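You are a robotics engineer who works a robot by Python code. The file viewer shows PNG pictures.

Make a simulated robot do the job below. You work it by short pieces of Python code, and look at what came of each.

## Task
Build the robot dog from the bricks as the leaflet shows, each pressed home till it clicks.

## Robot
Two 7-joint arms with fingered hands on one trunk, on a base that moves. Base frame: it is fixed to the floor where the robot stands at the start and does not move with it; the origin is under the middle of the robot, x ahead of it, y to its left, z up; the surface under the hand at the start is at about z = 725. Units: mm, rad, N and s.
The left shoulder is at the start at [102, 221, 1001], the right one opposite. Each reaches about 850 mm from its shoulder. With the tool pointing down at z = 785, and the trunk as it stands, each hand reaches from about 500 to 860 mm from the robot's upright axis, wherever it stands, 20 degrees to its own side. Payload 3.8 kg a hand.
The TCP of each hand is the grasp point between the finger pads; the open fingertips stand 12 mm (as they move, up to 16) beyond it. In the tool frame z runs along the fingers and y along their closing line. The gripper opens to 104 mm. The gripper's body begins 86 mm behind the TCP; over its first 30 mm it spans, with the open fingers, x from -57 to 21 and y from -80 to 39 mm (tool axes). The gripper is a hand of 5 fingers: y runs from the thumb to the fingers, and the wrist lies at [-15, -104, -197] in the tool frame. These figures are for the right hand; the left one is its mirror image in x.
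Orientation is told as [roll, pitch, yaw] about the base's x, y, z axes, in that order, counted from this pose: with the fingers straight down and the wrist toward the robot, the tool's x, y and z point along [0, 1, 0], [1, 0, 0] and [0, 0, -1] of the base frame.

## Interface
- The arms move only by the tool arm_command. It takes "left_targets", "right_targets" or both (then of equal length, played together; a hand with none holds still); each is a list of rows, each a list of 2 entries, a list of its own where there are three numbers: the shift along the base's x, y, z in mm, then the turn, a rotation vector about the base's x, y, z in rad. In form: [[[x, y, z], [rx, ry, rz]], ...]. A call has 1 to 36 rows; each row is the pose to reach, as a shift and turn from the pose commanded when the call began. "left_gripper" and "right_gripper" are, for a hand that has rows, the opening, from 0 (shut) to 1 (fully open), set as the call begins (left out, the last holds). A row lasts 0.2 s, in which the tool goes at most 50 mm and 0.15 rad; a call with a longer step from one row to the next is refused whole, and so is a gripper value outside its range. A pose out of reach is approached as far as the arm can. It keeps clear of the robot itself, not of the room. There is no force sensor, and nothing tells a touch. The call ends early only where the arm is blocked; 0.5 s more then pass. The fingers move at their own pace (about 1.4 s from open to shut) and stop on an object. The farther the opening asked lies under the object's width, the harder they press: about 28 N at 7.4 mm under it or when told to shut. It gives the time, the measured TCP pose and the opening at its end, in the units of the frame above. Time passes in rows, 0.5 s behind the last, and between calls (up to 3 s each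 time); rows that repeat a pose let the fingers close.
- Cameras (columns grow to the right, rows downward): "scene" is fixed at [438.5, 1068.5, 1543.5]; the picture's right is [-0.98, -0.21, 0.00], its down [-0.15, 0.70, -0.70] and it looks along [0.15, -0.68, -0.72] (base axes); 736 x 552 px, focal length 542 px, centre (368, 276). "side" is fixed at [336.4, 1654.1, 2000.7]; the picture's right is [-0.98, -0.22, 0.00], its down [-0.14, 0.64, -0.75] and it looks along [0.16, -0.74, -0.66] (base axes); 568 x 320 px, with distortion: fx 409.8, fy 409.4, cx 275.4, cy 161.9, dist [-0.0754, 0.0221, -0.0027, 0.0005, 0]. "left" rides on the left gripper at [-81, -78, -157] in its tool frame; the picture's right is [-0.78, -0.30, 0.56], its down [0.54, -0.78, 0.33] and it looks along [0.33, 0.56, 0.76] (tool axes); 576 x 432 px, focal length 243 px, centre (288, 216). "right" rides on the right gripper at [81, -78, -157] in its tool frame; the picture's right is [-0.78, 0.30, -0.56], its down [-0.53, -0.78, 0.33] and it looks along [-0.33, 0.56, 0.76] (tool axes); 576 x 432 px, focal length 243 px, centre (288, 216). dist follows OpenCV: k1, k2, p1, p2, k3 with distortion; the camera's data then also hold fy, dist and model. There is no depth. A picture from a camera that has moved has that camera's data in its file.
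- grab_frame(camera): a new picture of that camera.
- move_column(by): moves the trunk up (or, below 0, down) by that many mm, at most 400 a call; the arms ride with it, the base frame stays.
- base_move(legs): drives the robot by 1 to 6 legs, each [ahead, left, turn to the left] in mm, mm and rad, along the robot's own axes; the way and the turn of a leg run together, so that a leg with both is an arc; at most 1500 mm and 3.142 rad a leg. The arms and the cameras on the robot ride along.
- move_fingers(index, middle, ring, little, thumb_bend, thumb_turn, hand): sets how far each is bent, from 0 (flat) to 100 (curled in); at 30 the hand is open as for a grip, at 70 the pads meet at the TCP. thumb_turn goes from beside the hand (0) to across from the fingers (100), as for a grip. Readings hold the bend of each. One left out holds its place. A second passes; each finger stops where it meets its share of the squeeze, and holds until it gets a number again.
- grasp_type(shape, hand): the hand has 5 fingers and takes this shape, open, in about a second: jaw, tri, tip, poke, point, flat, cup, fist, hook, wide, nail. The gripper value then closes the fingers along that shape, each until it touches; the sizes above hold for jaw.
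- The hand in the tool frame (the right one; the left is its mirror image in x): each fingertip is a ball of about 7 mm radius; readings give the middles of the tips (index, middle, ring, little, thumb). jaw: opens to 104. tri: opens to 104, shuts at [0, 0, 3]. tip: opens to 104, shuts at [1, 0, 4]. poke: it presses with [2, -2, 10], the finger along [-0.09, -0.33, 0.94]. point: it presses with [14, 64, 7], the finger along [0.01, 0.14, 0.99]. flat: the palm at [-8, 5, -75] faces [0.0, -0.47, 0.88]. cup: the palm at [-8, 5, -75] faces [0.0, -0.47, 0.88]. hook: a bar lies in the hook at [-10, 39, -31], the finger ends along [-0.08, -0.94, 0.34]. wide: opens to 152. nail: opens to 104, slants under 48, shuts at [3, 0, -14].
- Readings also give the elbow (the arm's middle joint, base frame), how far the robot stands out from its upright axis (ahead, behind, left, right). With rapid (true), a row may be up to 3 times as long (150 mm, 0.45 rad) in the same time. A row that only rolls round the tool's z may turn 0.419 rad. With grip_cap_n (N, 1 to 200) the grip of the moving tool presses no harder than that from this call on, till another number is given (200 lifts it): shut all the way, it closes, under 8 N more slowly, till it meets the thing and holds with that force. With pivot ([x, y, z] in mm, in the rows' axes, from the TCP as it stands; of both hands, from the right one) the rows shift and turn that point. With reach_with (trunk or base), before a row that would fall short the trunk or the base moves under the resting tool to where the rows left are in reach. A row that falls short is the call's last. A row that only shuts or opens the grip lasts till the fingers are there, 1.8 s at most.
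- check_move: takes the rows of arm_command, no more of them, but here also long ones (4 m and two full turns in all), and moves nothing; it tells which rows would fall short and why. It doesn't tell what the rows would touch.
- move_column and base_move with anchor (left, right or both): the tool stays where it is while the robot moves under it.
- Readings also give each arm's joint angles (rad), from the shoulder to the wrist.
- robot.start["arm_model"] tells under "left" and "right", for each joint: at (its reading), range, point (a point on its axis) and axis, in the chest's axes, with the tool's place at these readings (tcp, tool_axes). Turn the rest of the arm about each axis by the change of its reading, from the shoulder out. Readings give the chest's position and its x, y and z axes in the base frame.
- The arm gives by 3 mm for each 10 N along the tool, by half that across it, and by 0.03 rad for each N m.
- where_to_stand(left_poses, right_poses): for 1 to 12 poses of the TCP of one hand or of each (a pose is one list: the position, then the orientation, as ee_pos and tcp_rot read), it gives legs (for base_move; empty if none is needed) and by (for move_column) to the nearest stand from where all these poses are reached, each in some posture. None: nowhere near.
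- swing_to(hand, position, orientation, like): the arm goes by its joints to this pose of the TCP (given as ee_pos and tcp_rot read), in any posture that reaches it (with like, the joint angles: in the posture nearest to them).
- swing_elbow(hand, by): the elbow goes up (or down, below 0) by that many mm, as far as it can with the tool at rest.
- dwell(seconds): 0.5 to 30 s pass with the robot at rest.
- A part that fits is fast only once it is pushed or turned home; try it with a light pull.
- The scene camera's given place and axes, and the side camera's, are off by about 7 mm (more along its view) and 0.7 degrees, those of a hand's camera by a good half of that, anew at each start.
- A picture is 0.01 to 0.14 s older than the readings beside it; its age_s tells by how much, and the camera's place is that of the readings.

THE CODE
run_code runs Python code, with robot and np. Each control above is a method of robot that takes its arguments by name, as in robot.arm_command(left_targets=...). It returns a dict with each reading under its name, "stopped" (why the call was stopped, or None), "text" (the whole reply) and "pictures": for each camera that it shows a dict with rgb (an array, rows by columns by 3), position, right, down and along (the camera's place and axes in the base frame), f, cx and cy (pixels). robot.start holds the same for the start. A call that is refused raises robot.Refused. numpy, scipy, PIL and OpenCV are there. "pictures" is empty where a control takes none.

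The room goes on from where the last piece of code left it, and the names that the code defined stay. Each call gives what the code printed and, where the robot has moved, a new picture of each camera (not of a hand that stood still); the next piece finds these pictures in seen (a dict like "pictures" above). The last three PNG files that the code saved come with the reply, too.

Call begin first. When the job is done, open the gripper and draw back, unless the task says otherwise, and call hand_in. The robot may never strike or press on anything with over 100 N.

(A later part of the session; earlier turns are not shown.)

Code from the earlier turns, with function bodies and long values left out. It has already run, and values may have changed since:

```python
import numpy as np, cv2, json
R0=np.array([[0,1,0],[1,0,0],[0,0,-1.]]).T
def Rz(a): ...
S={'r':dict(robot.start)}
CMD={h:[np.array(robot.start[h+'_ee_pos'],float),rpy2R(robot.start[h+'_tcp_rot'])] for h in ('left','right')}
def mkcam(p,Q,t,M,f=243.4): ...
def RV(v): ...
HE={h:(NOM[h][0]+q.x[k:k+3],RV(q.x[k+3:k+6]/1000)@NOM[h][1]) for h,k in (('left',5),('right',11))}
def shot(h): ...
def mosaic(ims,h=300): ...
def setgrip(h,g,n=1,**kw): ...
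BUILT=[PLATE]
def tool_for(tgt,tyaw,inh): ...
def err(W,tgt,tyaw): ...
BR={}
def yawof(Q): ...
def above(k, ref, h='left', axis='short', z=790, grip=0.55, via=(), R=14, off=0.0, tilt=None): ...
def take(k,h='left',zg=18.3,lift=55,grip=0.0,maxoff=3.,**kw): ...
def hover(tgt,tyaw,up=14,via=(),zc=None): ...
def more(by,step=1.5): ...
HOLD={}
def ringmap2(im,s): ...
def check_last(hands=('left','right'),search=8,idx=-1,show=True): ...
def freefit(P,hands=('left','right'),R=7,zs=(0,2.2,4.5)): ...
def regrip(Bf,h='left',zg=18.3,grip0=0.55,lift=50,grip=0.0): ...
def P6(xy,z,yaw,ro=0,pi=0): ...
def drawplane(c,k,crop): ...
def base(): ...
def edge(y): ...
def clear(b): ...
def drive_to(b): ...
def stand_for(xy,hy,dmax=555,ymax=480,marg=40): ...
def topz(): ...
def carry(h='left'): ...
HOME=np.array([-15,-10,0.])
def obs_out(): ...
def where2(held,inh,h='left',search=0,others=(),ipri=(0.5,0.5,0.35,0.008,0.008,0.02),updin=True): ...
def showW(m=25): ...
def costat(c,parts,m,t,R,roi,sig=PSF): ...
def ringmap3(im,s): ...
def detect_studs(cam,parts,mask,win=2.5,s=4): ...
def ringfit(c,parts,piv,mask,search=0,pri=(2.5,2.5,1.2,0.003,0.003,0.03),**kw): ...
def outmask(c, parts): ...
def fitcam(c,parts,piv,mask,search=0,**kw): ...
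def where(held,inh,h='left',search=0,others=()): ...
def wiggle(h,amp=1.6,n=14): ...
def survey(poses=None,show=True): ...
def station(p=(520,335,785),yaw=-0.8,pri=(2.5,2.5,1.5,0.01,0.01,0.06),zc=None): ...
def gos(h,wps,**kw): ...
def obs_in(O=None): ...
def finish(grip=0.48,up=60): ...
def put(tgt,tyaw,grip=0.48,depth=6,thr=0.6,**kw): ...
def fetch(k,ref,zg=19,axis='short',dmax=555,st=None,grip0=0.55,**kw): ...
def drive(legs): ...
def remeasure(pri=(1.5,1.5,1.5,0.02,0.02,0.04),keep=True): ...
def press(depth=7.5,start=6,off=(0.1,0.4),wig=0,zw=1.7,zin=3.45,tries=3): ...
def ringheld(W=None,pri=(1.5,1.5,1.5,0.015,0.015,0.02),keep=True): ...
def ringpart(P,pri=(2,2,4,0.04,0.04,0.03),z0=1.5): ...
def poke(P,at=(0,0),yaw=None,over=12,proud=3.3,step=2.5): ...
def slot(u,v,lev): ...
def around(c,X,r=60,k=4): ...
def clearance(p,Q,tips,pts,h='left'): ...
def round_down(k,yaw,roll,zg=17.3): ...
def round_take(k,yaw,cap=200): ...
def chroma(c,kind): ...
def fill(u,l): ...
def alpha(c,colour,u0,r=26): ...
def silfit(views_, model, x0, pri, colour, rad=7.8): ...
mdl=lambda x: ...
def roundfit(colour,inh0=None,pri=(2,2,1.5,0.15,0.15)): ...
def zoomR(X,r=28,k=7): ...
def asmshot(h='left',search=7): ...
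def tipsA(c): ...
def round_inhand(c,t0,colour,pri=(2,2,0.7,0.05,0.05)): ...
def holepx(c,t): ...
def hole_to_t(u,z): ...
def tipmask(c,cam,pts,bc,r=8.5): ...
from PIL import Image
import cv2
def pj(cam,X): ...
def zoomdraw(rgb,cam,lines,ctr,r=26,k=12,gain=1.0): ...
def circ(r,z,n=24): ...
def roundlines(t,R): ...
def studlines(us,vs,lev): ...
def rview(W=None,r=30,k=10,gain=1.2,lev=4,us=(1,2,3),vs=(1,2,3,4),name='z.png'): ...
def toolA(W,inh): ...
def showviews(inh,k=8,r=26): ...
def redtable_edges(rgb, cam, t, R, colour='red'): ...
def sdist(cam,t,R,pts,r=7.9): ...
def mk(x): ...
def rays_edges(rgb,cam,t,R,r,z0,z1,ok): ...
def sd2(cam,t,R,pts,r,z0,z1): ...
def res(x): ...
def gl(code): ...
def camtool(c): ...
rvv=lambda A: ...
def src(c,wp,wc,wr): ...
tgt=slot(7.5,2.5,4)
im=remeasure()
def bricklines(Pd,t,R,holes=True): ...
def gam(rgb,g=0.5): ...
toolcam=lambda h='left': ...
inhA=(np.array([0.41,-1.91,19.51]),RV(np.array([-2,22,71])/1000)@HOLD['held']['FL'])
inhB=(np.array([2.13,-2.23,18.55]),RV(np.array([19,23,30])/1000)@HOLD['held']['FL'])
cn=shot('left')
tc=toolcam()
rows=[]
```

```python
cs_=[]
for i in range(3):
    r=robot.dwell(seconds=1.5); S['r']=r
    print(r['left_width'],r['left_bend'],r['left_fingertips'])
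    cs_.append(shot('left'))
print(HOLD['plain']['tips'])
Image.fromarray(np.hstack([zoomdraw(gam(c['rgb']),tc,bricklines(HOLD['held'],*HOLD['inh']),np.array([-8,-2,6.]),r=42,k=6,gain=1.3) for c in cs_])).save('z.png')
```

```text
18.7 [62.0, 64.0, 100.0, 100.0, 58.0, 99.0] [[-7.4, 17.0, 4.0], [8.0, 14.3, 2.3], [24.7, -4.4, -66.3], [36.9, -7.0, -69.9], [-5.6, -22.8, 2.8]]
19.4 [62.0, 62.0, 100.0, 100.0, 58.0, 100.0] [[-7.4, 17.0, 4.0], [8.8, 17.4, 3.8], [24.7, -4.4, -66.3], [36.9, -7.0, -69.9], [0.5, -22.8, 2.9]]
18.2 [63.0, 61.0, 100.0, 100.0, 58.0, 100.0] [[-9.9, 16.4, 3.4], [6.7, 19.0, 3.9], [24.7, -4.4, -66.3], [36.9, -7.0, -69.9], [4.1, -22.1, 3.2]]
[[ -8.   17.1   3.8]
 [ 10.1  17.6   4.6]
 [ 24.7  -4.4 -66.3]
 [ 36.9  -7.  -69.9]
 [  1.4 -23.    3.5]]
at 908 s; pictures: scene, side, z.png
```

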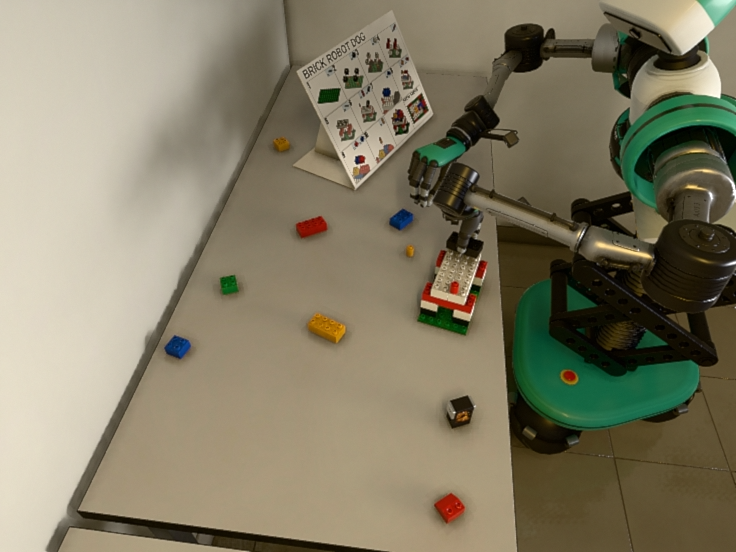

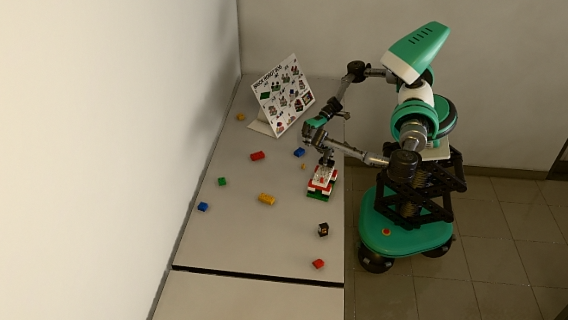

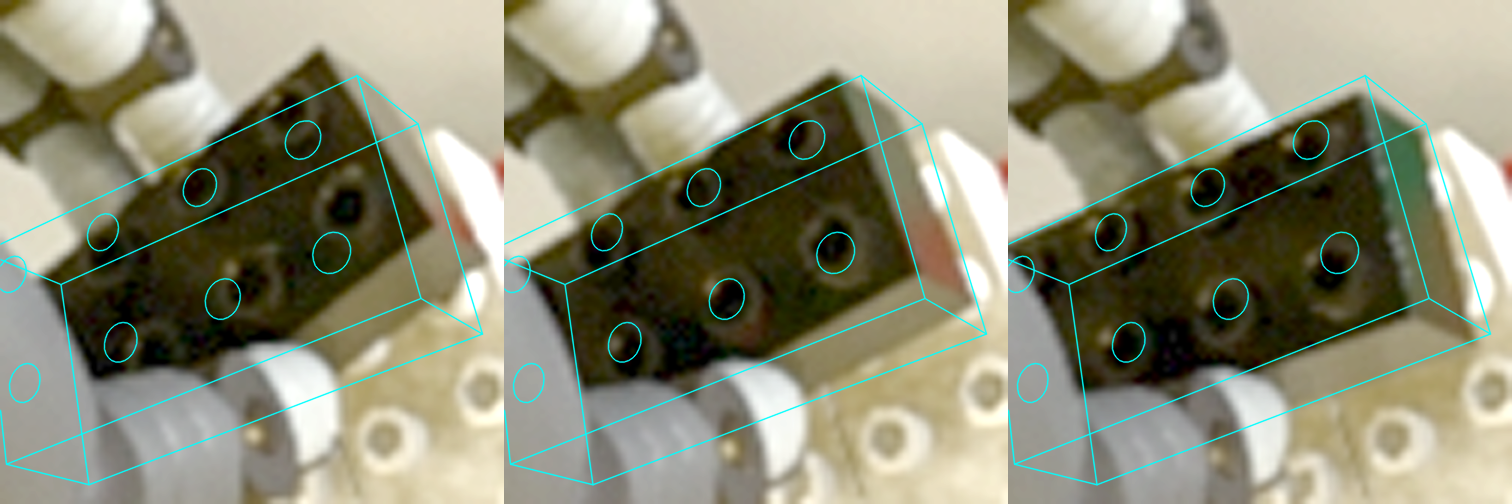

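```python
r=setgrip('left',0.0,2,grip_cap_n=18)
print(r['left_width'],r['left_bend'],r['left_fingertips'])
cs_=[]
for i in range(3):
    r=robot.dwell(seconds=0.7); S['r']=r
    print(r['left_width'],r['left_bend'],r['left_fingertips'])
    cs_.append(shot('left'))
Image.fromarray(np.hstack([zoomdraw(gam(c['rgb']),tc,bricklines(HOLD['held'],*HOLD['inh']),np.array([-8,-2,6.]),r=42,k=6,gain=1.3) for c in cs_])).save('z.png')
```

```text
20.1 [62.0, 62.0, 100.0, 100.0, 58.0, 100.0] [[-8.7, 17.2, 4.3], [9.1, 16.7, 4.5], [24.7, -4.4, -66.3], [36.9, -7.0, -69.9], [-0.7, -23.2, 3.5]]
20.1 [61.0, 62.0, 100.0, 100.0, 58.0, 100.0] [[-10.6, 17.9, 4.8], [10.1, 17.8, 4.1], [24.7, -4.4, -66.3], [36.9, -7.0, -69.9], [-1.6, -23.3, 3.2]]
20.2 [61.0, 62.0, 100.0, 100.0, 58.0, 100.0] [[-10.6, 17.9, 4.8], [10.1, 17.8, 4.1], [24.7, -4.4, -66.3], [36.9, -7.0, -69.9], [-1.1, -23.2, 3.1]]
19.4 [62.0, 62.0, 100.0, 100.0, 58.0, 100.0] [[-10.1, 16.6, 4.7], [10.1, 17.8, 4.1], [24.7, -4.4, -66.3], [36.9, -7.0, -69.9], [0.1, -23.7, 2.8]]
at 911 s; pictures: scene, side, z.png
```

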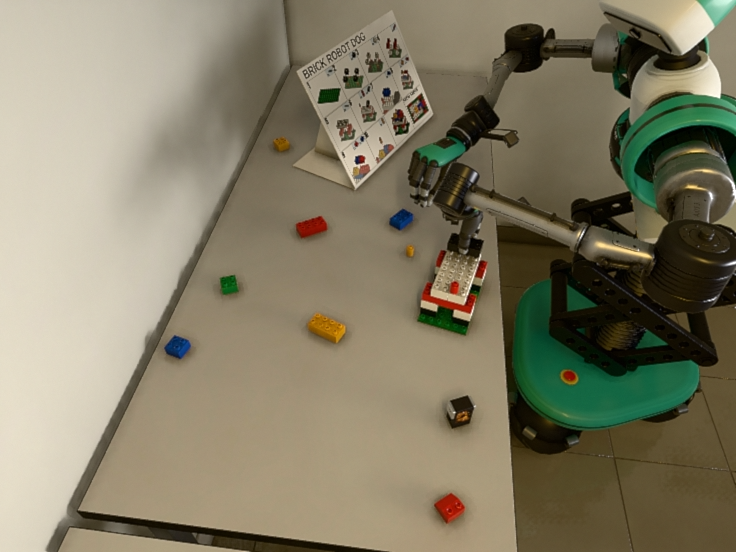

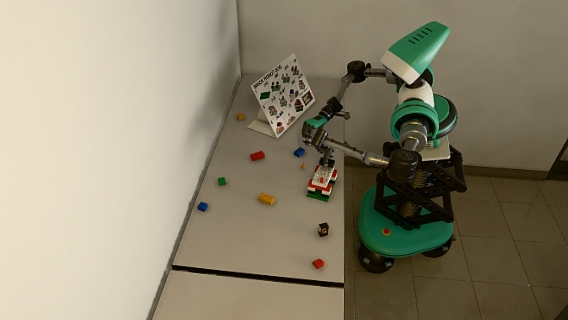

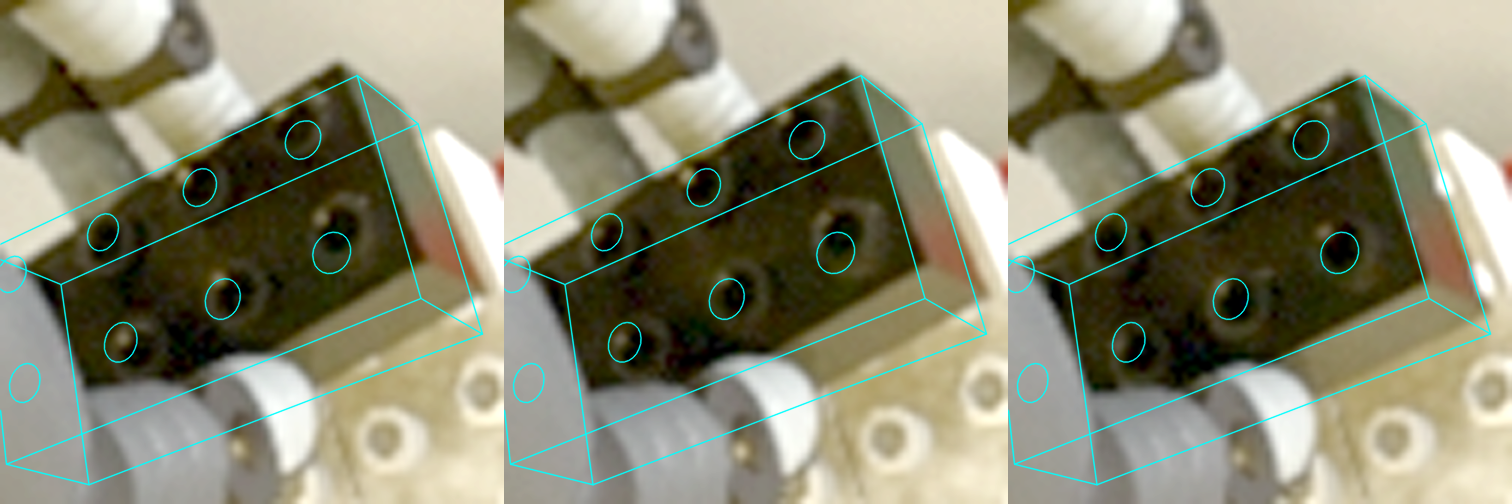

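```python
def watch(n=8,dt=0.5):
    for i in range(n):
        r=robot.dwell(seconds=dt); S['r']=r; f_=r['left_fingertips']
        print(r['clock'],r['left_width'],f_[0],f_[1],f_[4])
watch(12)
```

```text
911.9 19.4 [-10.1, 16.6, 4.7] [10.1, 17.8, 4.1] [1.6, -23.8, 2.3]
912.4 20.5 [-9.0, 16.0, 5.2] [10.1, 17.8, 4.1] [0.5, -24.8, 3.4]
912.9 20.5 [-9.0, 16.0, 5.2] [10.1, 17.8, 4.1] [0.5, -24.8, 3.4]
913.4 20.5 [-9.0, 16.0, 5.2] [10.1, 17.8, 4.1] [0.5, -24.8, 3.4]
913.9 20.5 [-9.0, 16.0, 5.2] [10.1, 17.8, 4.1] [0.5, -24.8, 3.4]
914.4 20.5 [-9.0, 17.0, 5.2] [10.1, 17.8, 4.1] [0.5, -24.8, 3.4]
914.9 20.5 [-9.0, 17.0, 5.2] [9.1, 17.1, 4.4] [-0.3, -24.6, 3.6]
915.4 20.5 [-9.0, 17.0, 5.2] [9.1, 17.1, 4.4] [-0.3, -24.6, 3.6]
916.0 20.4 [-9.0, 15.8, 5.2] [9.1, 17.1, 4.4] [-0.3, -23.7, 3.4]
916.5 20.4 [-9.0, 15.8, 5.2] [9.1, 17.1, 4.4] [-0.3, -23.7, 3.4]
917.0 20.4 [-9.0, 15.8, 5.2] [9.1, 17.1, 4.4] [-0.3, -23.7, 3.4]
917.5 20.4 [-9.0, 15.8, 5.2] [9.1, 17.1, 4.4] [-0.3, -23.7, 3.4]
at 917 s; pictures: scene, side
```

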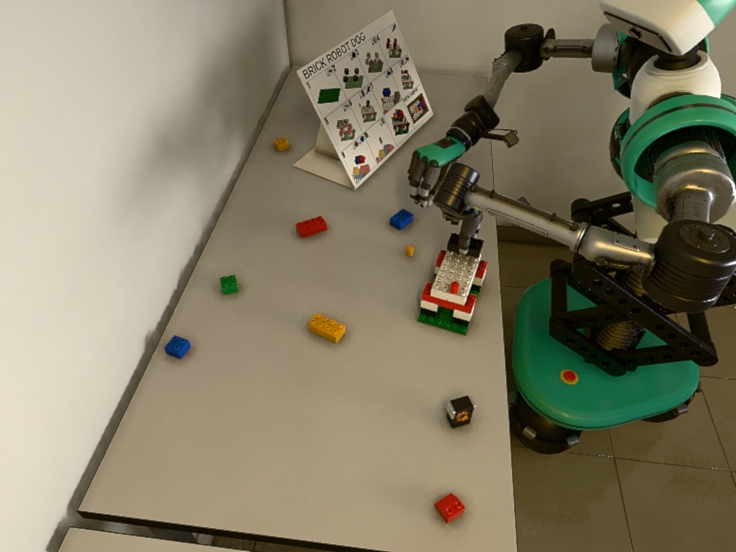

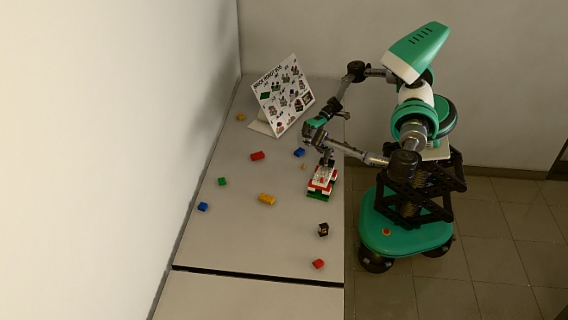

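```python
def ecc(c0,c1):
    g=lambda c: cv2.GaussianBlur(np.sqrt(c['rgb'].mean(2).astype(np.float32)),(0,0),0.8)
    msk=np.zeros((432,576),np.uint8); u=pj(tc,np.vstack(bricklines(HOLD['held'],*HOLD['inh'],holes=False)[:1]))
    cv2.fillConvexPoly(msk,np.round(u[:4]).astype(np.int32),1); msk=cv2.dilate(msk,np.ones((7,7),np.uint8)); msk[:,:275]=0
    M_=np.eye(2,3,dtype=np.float32)
    _,M_=cv2.findTransformECC(g(c0),g(c1),M_,cv2.MOTION_EUCLIDEAN,(3,60,1e-5),msk,1)
    c_=np.array([300,255,1.]); return np.r_[M_@c_-c_[:2],np.arctan2(M_[1,0],M_[0,0])*100]
setgrip('left',0.0,2,grip_cap_n=12)
c0=shot('left')
for i in range(10):
    r=robot.dwell(seconds=0.7); S['r']=r; f_=r['left_fingertips']; c1=shot('left')
    print(r['clock'],r['left_width'],f_[0],f_[1],f_[4],ecc(c0,c1))
```

```text
919.0 22.8 [-8.7, 16.9, 3.8] [8.4, 17.2, 4.5] [-0.1, -24.0, 2.6] [-0.18  0.44  0.16]
919.7 22.1 [-8.7, 16.9, 3.8] [8.4, 17.2, 4.5] [-0.1, -24.0, 2.6] [-0.11  0.45  0.43]
920.4 22.1 [-8.7, 16.9, 3.8] [8.4, 17.2, 4.5] [-0.1, -24.0, 2.6] [-0.14  0.46  0.47]
921.1 22.1 [-8.7, 16.9, 3.8] [8.4, 17.2, 4.5] [-0.1, -24.0, 2.6] [-0.13  0.46  0.53]
921.8 22.1 [-8.7, 16.9, 3.8] [8.4, 17.2, 4.5] [-0.1, -24.0, 2.6] [-0.13  0.46  0.54]
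922.5 22.1 [-8.7, 16.9, 3.8] [8.4, 17.2, 4.5] [-0.1, -24.0, 2.6] [-0.13  0.46  0.53]
923.2 22.1 [-8.7, 16.9, 3.8] [8.4, 17.2, 4.5] [-0.1, -24.0, 2.6] [-0.13  0.46  0.48]
923.9 22.1 [-8.7, 16.9, 3.8] [8.4, 17.2, 4.5] [-0.1, -24.0, 2.6] [-0.05  0.36 -0.26]
924.6 22.1 [-8.7, 16.9, 3.8] [8.4, 17.2, 4.5] [-1.5, -24.1, 2.9] [-0.02  0.35 -0.28]
925.3 22.1 [-8.7, 16.9, 3.8] [8.4, 17.2, 4.5] [-1.5, -24.1, 2.9] [-0.03  0.34 -0.26]
at 925 s; pictures: scene, side
```

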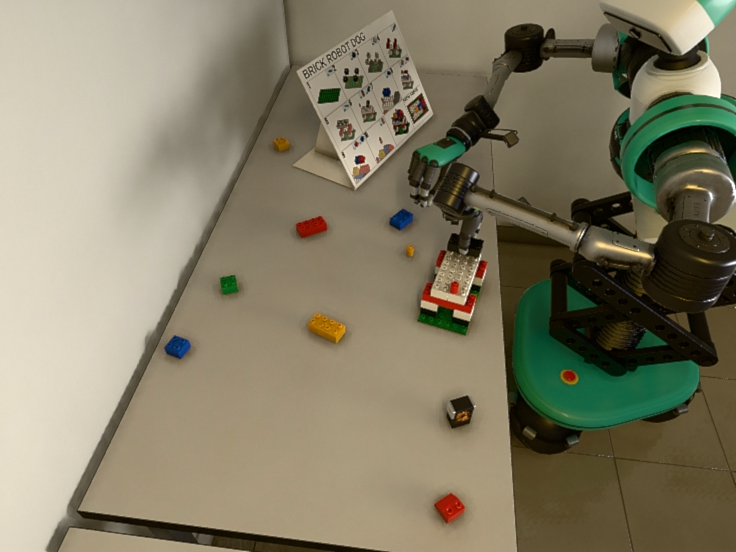

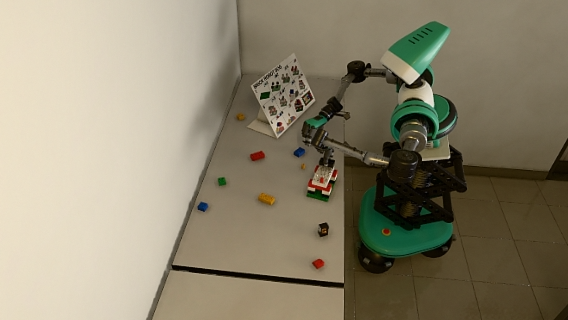

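```python
HOLD['inh']=(np.array([0.8,-2.5,18.5]),RV([0.02,0.02,0.04])@HOLD['held']['FL'])
im=station(p=(560,330,835),yaw=-0.9)
Image.fromarray(im).save('z.png')
print(HOLD['inh'])
Image.fromarray(zoomdraw(gam(HOLD['plain']['rgb']),tc,bricklines(HOLD['held'],*HOLD['inh']),np.array([-8,-2,6.]),r=42,k=8,gain=1.3)).save('z2.png')
```

```text
inh [ 0.8 -2.5 18.5] -> [ 0.61 -2.83 19.15] rot [17. 25. 28.] e [1.3, 11.7, 0.1, 5.7] [[0.0, 0.0, -0.2], [-0.1, 0.6, -1.3]]
(array([ 0.61, -2.83, 19.15]), array([[ 1.  ,  0.03, -0.02],
       [ 0.03, -1.  ,  0.02],
       [-0.02, -0.02, -1.  ]]))
at 928 s; pictures: scene, left, side, z.png, z2.png
```

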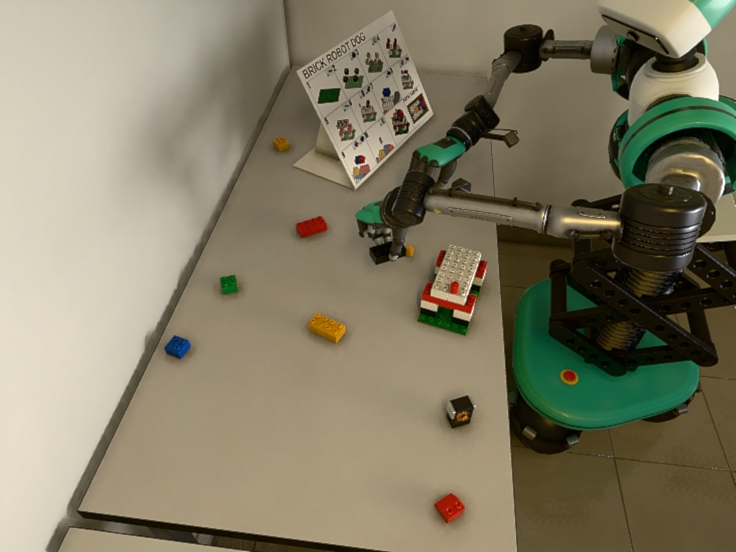

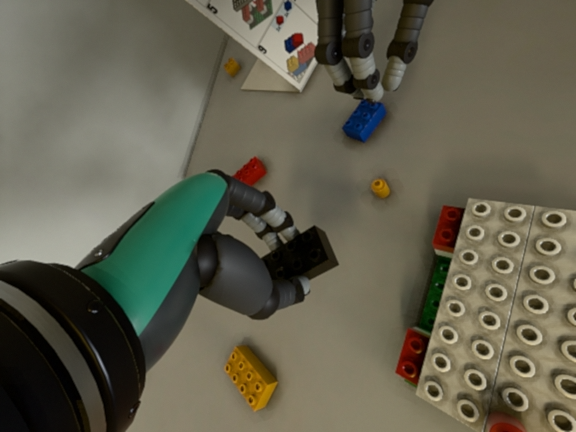

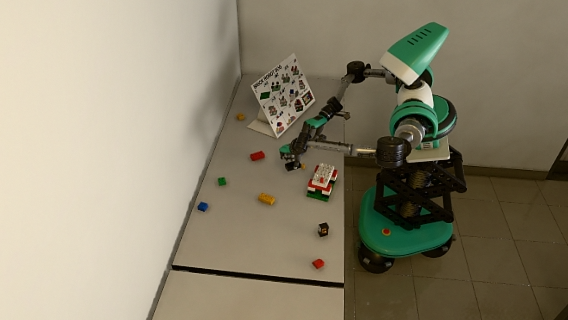

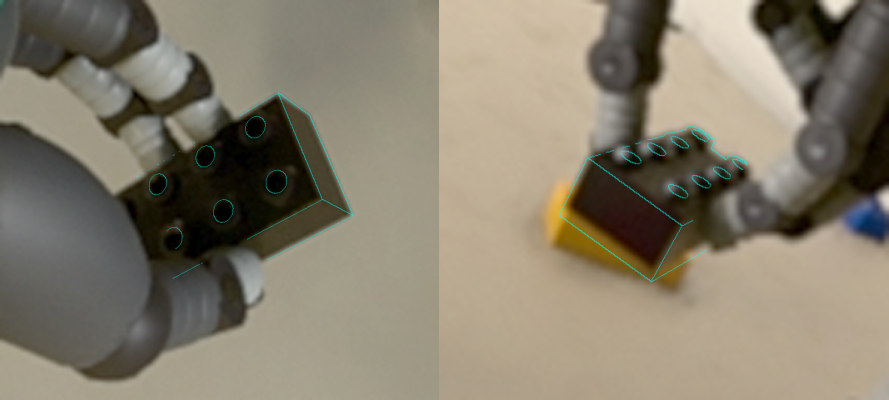

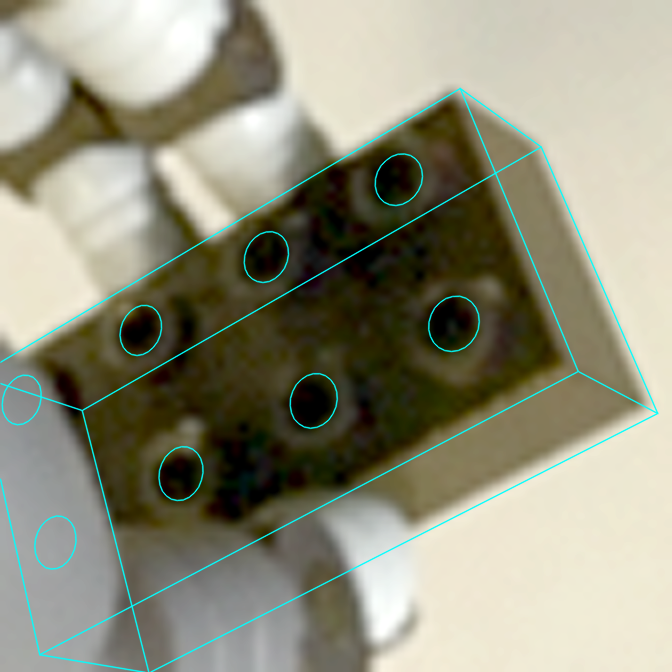

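```python
HOLD['low']=False
hover(tgt,np.pi/2,up=12)
c1=shot('left'); print('drift',ecc(HOLD['plain'],c1))
Image.fromarray(zoomdraw(gam(c1['rgb']),tc,bricklines(HOLD['held'],*HOLD['inh']),np.array([-8,-2,6.]),r=42,k=8,gain=1.3)).save('z2.png')
W=where(HOLD['held'],HOLD['inh']); print(err(W,tgt,np.pi/2))
```

```text
drift [ 0.2  -0.55  2.26]
(array([-0.69,  1.22, 13.23]), array([ 0., -0., -0.]))
at 931 s; pictures: scene, left, side, z2.png
```

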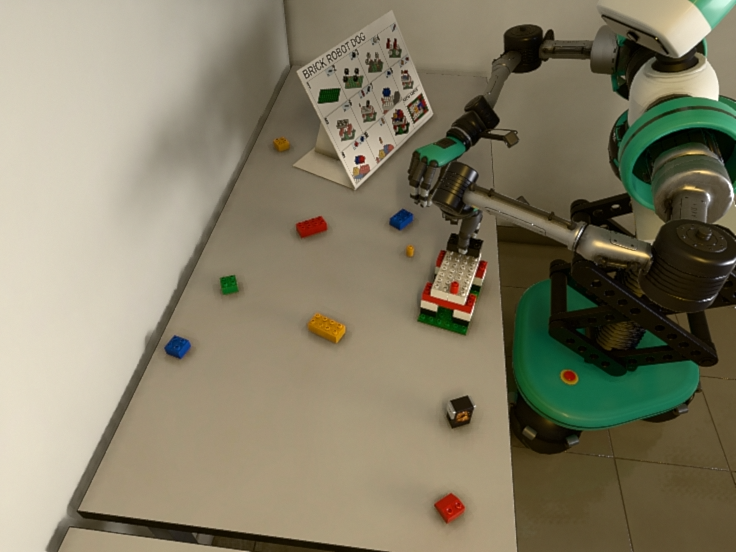

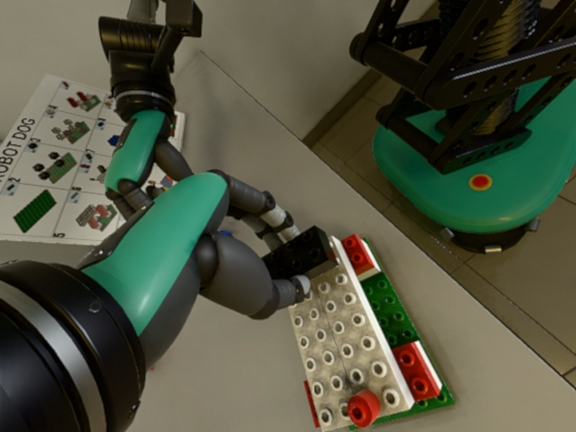

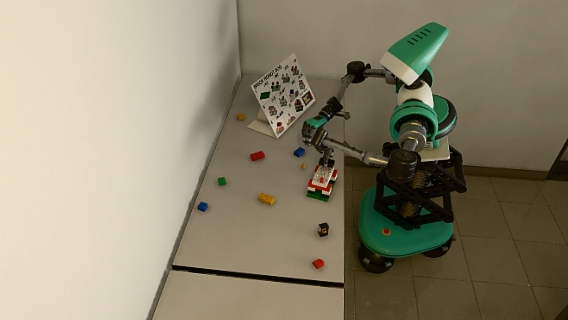

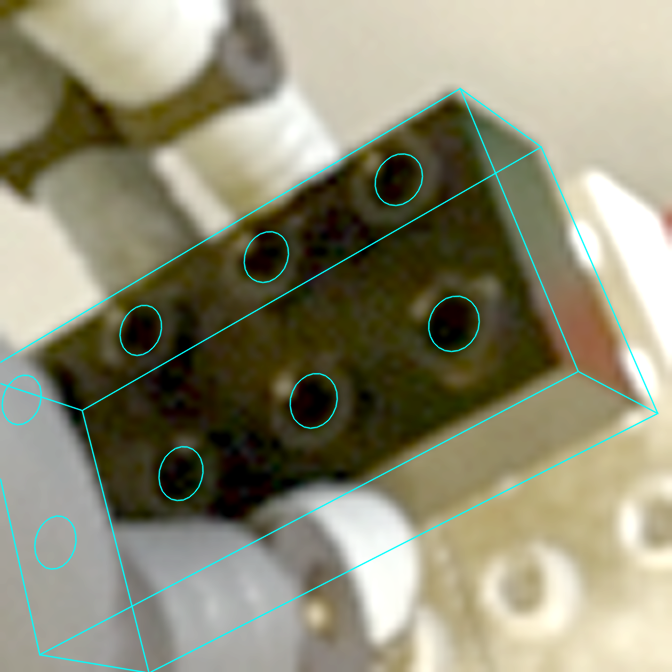

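```python
d=press(depth=0)
c1=shot('left')
Image.fromarray(zoomdraw(gam(c1['rgb']),tc,bricklines(HOLD['held'],*HOLD['inh']),np.array([-8,-2,6.]),r=42,k=8,gain=1.3)).save('z2.png')
```

```text
servo (0.4 -0.7 -0.0|0 -3 -1) (-0.0 0.6 0.6|0 -4 0) (0.0 -0.1 -0.0|0 -3 0)
cmd:actual 3.8:3.2 1.7:2.8 | last [-0.18  0.86  2.81] [ 2. -4. -2.]
cmd:actual 0.0:1.7 | last [0.62 0.35 1.75] [ 2. -4. -3.]
at 936 s; pictures: scene, left, side, z2.png
```

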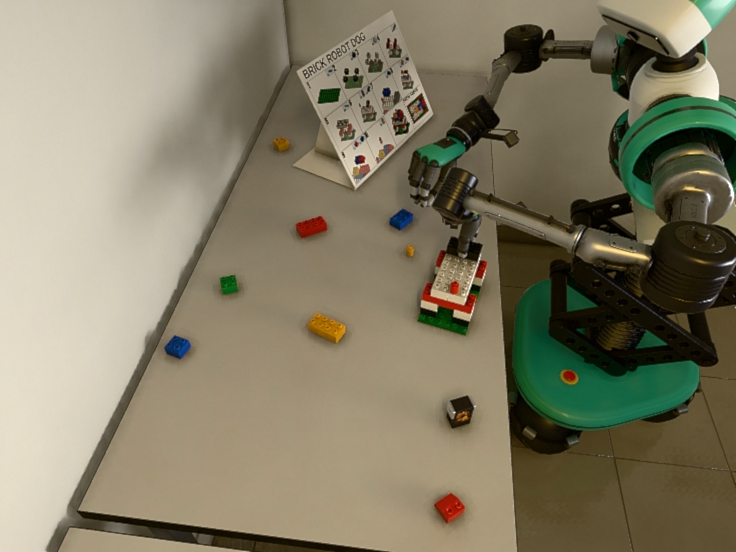

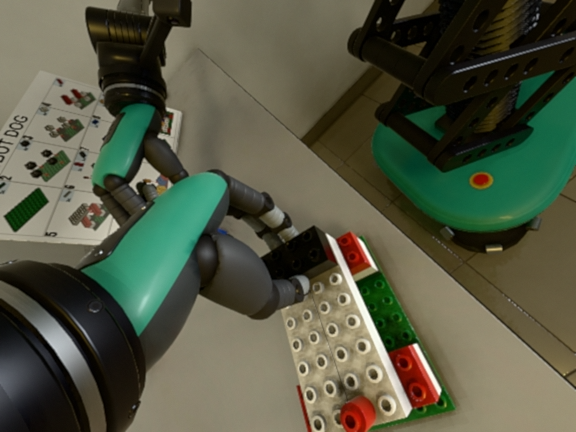

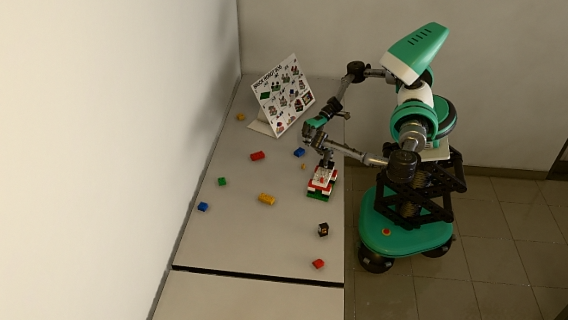

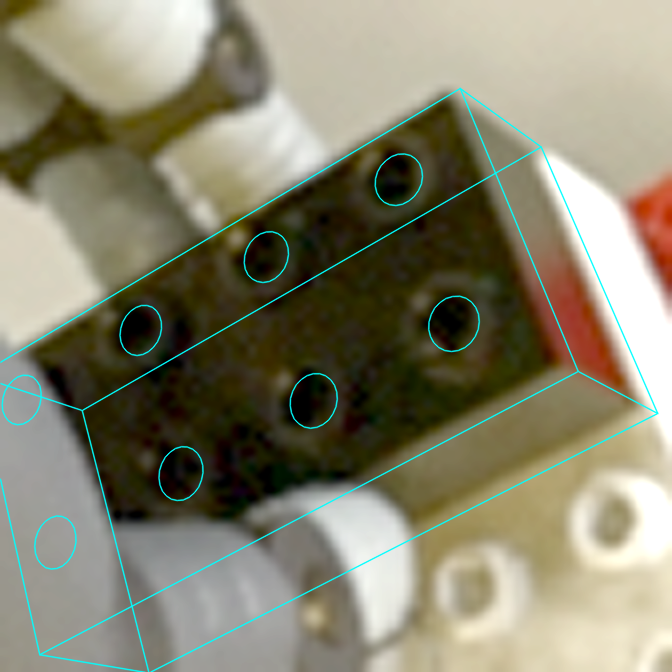

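```python
r=setgrip('left',0.0,2,grip_cap_n=26); print(r['left_width'],r['left_fingertips'])
d=more(12)
c1=shot('left')
Image.fromarray(zoomdraw(gam(c1['rgb']),tc,bricklines(HOLD['held'],*HOLD['inh']),np.array([-8,-2,6.]),r=42,k=8,gain=1.3)).save('z2.png')
```

```text
19.7 [[-8.9, 17.1, 4.9], [7.3, 18.4, 3.5], [24.6, -3.9, -64.8], [36.9, -7.0, -69.9], [-0.4, -23.4, 2.1]]
cmd:actual -1.5:1.3 -3.0:1.0 -4.5:0.7 -6.0:0.4 -7.5:0.1 -9.0:-0.2 -10.5:-0.2 -12.0:-2.1 | last [ 0.96  1.02 -2.09] [ 9. -2.  1.]
at 941 s; pictures: scene, left, side, z2.png
```

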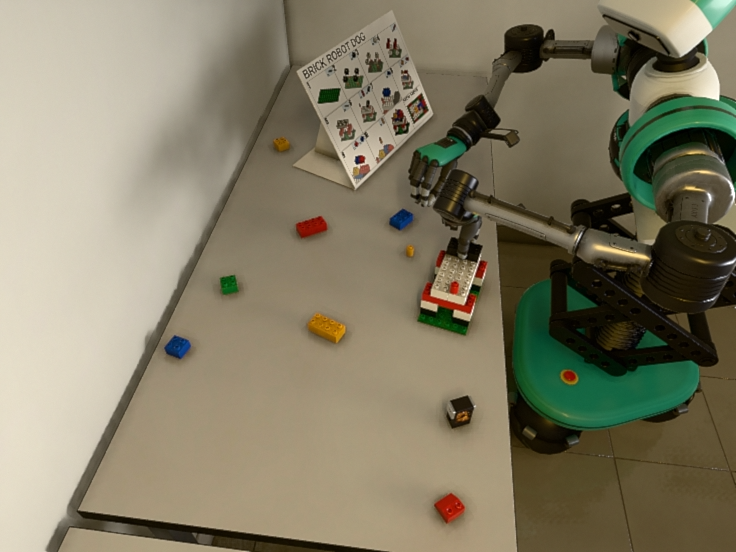

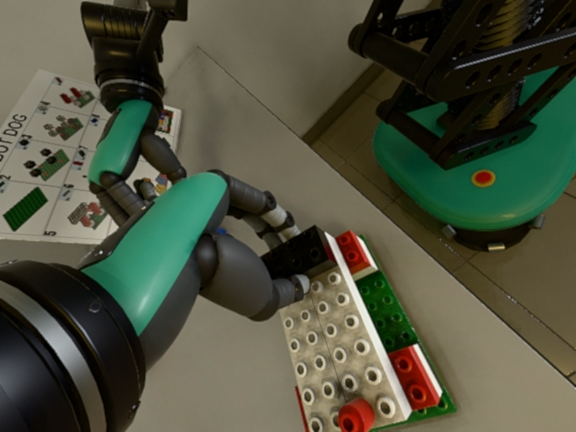

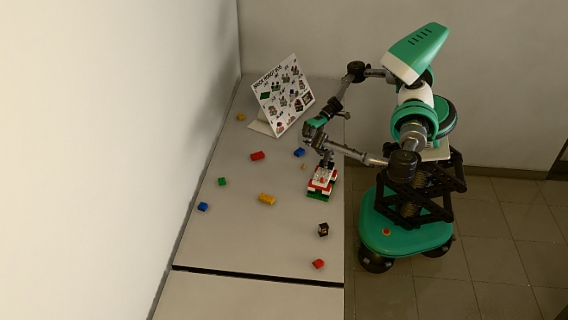

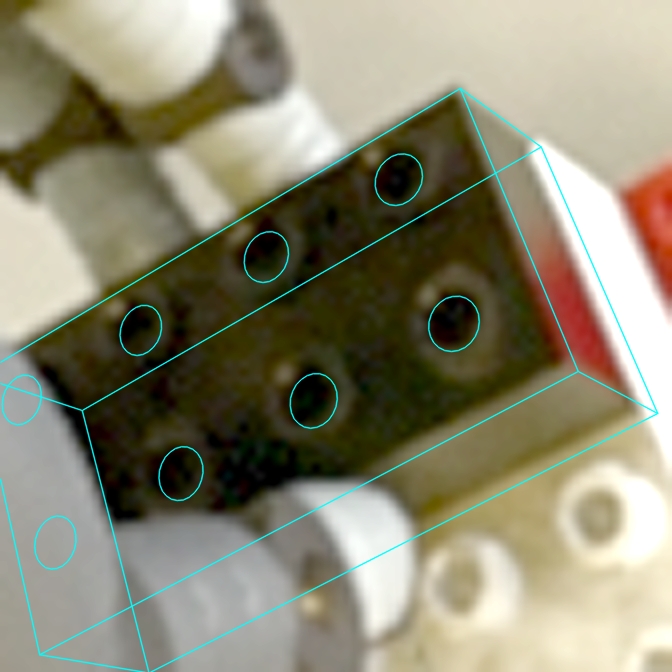

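```python
d=more(2,1)
im=finish(0.46,60)
Image.fromarray(im).save('z.png')
```

```text
cmd:actual -13.0:-3.0 -14.0:-3.1 | last [ 0.91  1.35 -3.06] [ 8. -4.  1.]
placed: off [-0.24  0.52 -0.43] rot [ 5. -2. -0.] sd [0.05 0.04 0.03] e [0.1, 5.7] ASM [423.88 335.11] -1.717 [[0.0, 0.0, -0.0], [0.9, -0.3, -1.4]]
at 947 s; pictures: scene, left, side, z.png
```

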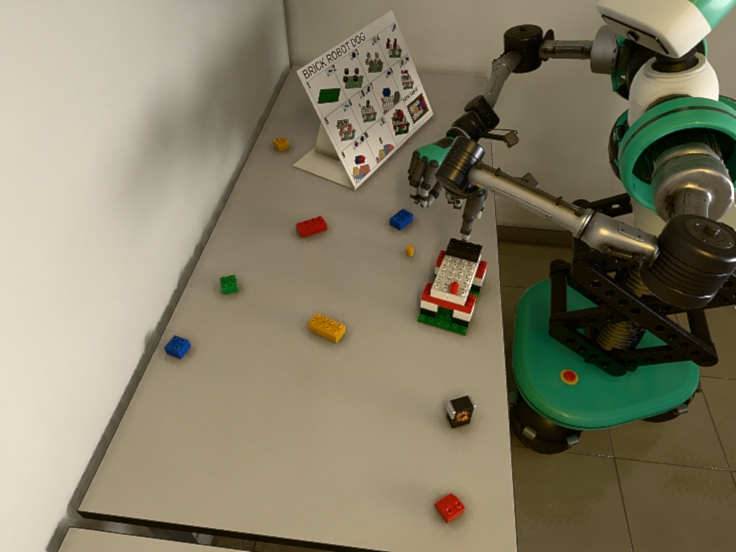

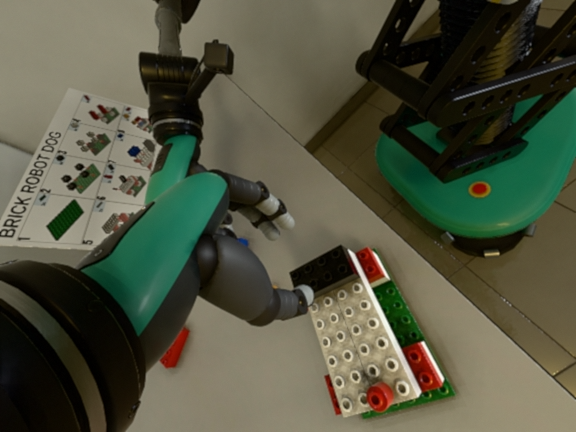

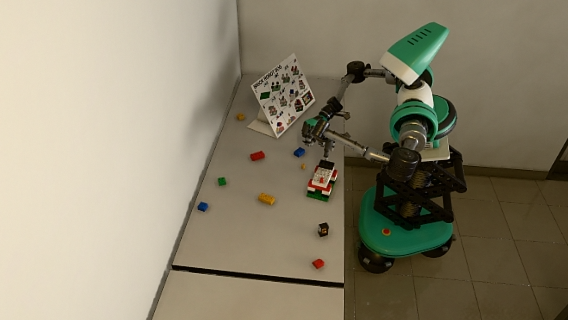

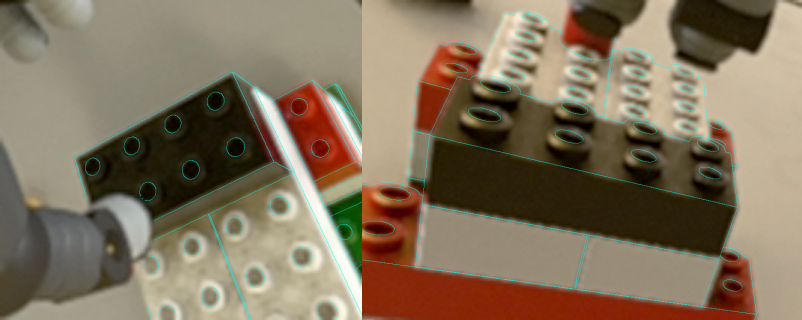

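```python
obs_out()
print(BR['blue23'], ) if False else None
m=above('blue23',-0.5)
Image.fromarray(mosaic([m],500)).save('z.png')
```

```text
blue23 seen [565.68 126.09   1.08] moved [ 0.33 -0.33] [4.1]
at 955 s; pictures: scene, right, left, side, z.png
```

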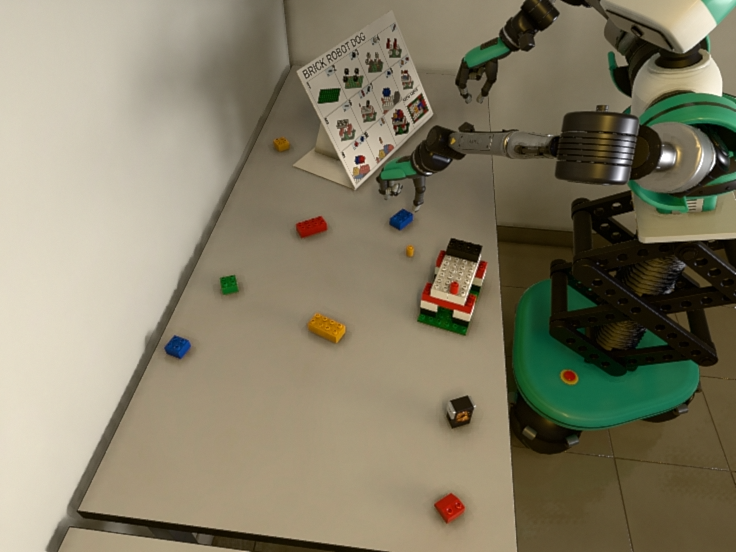

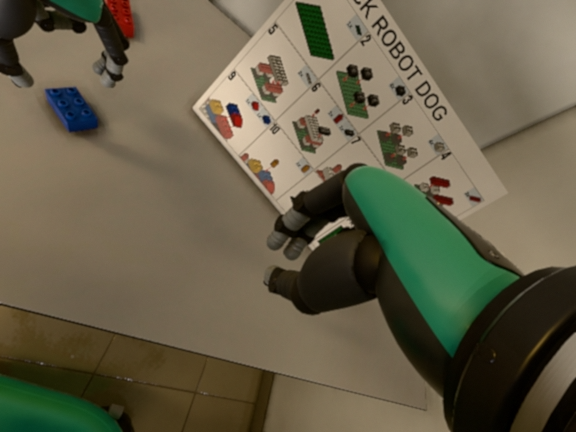

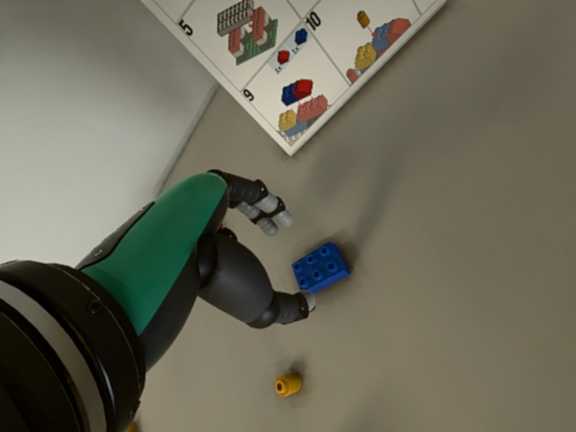

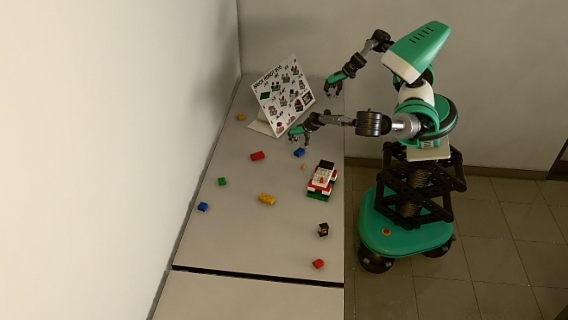

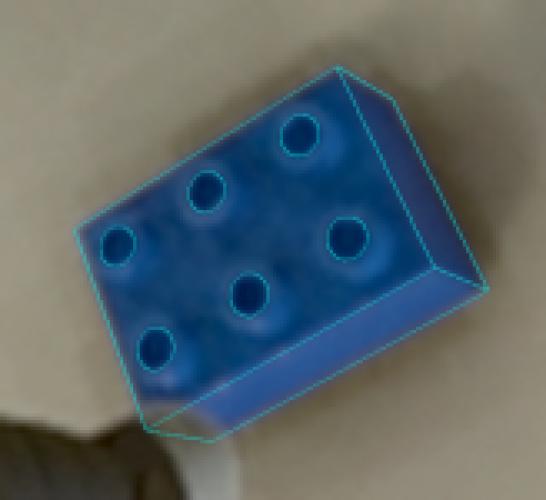

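```python
im=take('blue23',zg=19,grip_cap_n=14)
Image.fromarray(im).save('z.png')
p0,Q0_=CMD['left']
gos('left',[([*p0[:2],880],Q0_),([555,335,880],Rz(-0.6)@R0)])
obs_in()
im=station(p=(560,335,838),yaw=-0.6)
Image.fromarray(im).save('z2.png')
print(HOLD['inh'],HOLD['held']['FL'])
```

```text
before closing [-0.1   0.03 19.52] yaw -0.005 [3.1]
closed 26.4 [-9.3, 19.3, 4.5] [7.5, 18.6, 3.8] [0.6, -22.8, 3.1]
in hand [ 0.29 -1.37 18.91] rot mrad [-11.  13.   9.] sd [0.18 0.22 0.48] [7. 6. 5.] e [2.6]
inh [ 0.29 -1.37 18.91] -> [ 0.46 -1.04 18.88] rot [-6.  3. 12.] e [2.1, 10.4, 0.2, 5.2] [[0.0, 0.0, -0.8], [0.4, 0.6, -1.5]]
(array([ 0.46, -1.04, 18.88]), array([[ 1.  ,  0.01, -0.  ],
       [ 0.01, -1.  , -0.01],
       [-0.  ,  0.01, -1.  ]])) [[ 1.  0.  0.]
 [ 0. -1.  0.]
 [ 0. -0. -1.]]
at 968 s; pictures: scene, right, left, side, z.png, z2.png
```

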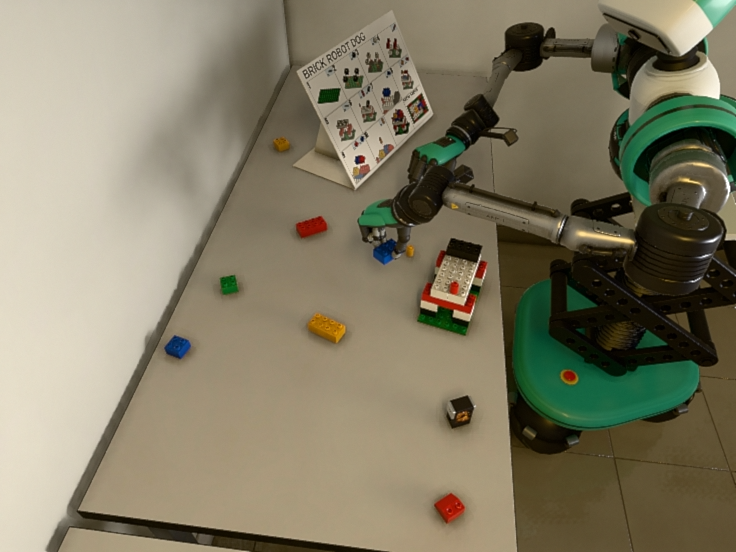

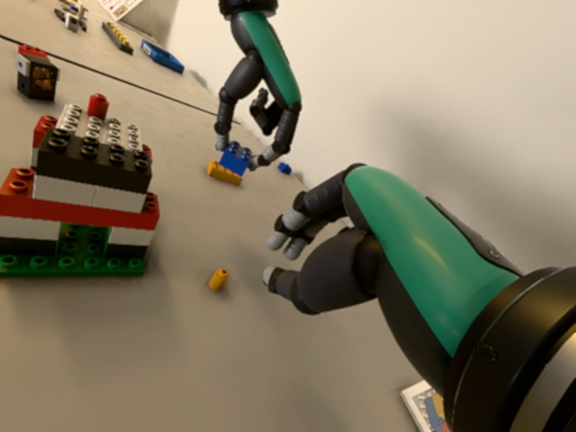

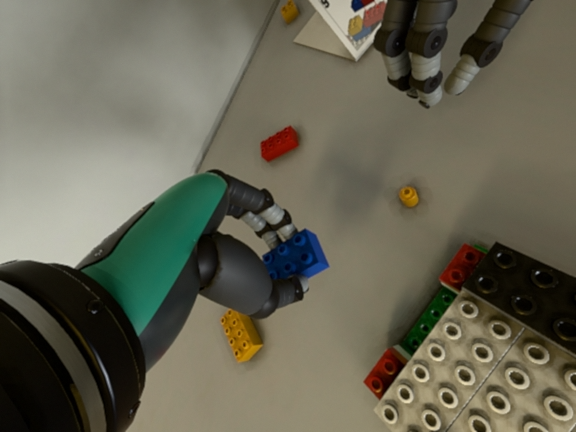

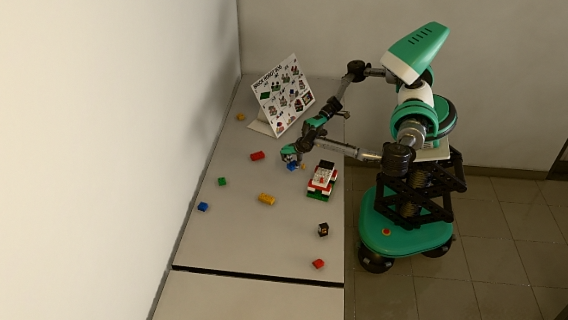

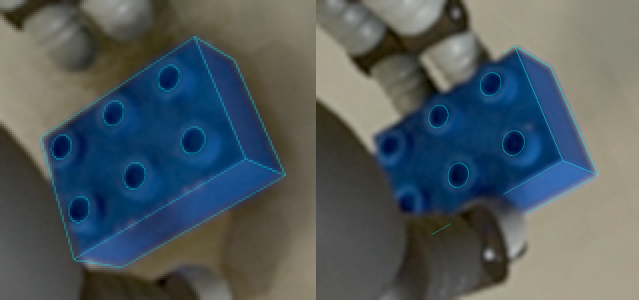

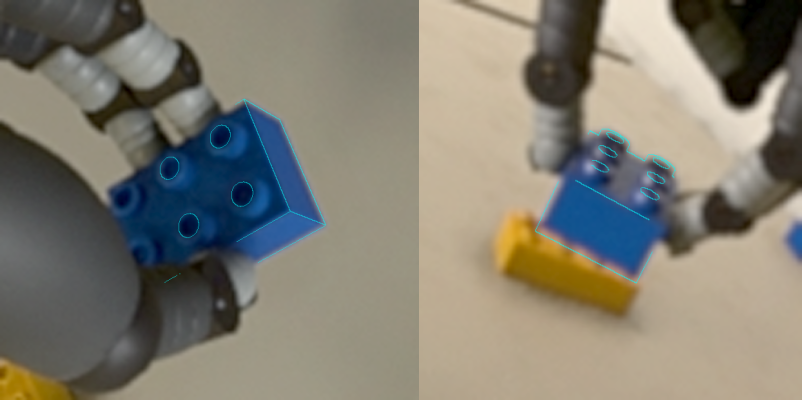

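```python
tgt=slot(4,2.5,4); tyaw=np.pi
print(yawof(tool_for(tgt,tyaw,HOLD['inh'])[1]))
HOLD['low']=False
hover(tgt,tyaw,up=12)
def zin(name='z2.png',g=0.7):
    W=where(HOLD['held'],HOLD['inh']); c=W['c']
    a=zoomdraw(gam(c['rgb'],g),tc,bricklines(HOLD['held'],*HOLD['inh']),np.array([-8,-2,6.]),r=50,k=7,gain=1.1)
    b=zoomdraw(gam(c['rgb'],g),W['cam'],bricklines(HOLD['held'],HOLD['tgt'],Rz(HOLD['tyaw']))+sum([bricklines(P_,P_['t'],P_['R'])[6:] for P_ in BUILT[-6:]],[]),W['t'],r=87,k=4,gain=1.1)
    Image.fromarray(np.hstack([a[:696],b])).save(name); print(err(W,HOLD['tgt'],HOLD['tyaw']))
zin()
```

```text
-0.13541766545841338
(array([-0.33,  0.45, 11.76]), array([ 0., -0.,  0.]))
at 970 s; pictures: scene, left, side, z2.png
```

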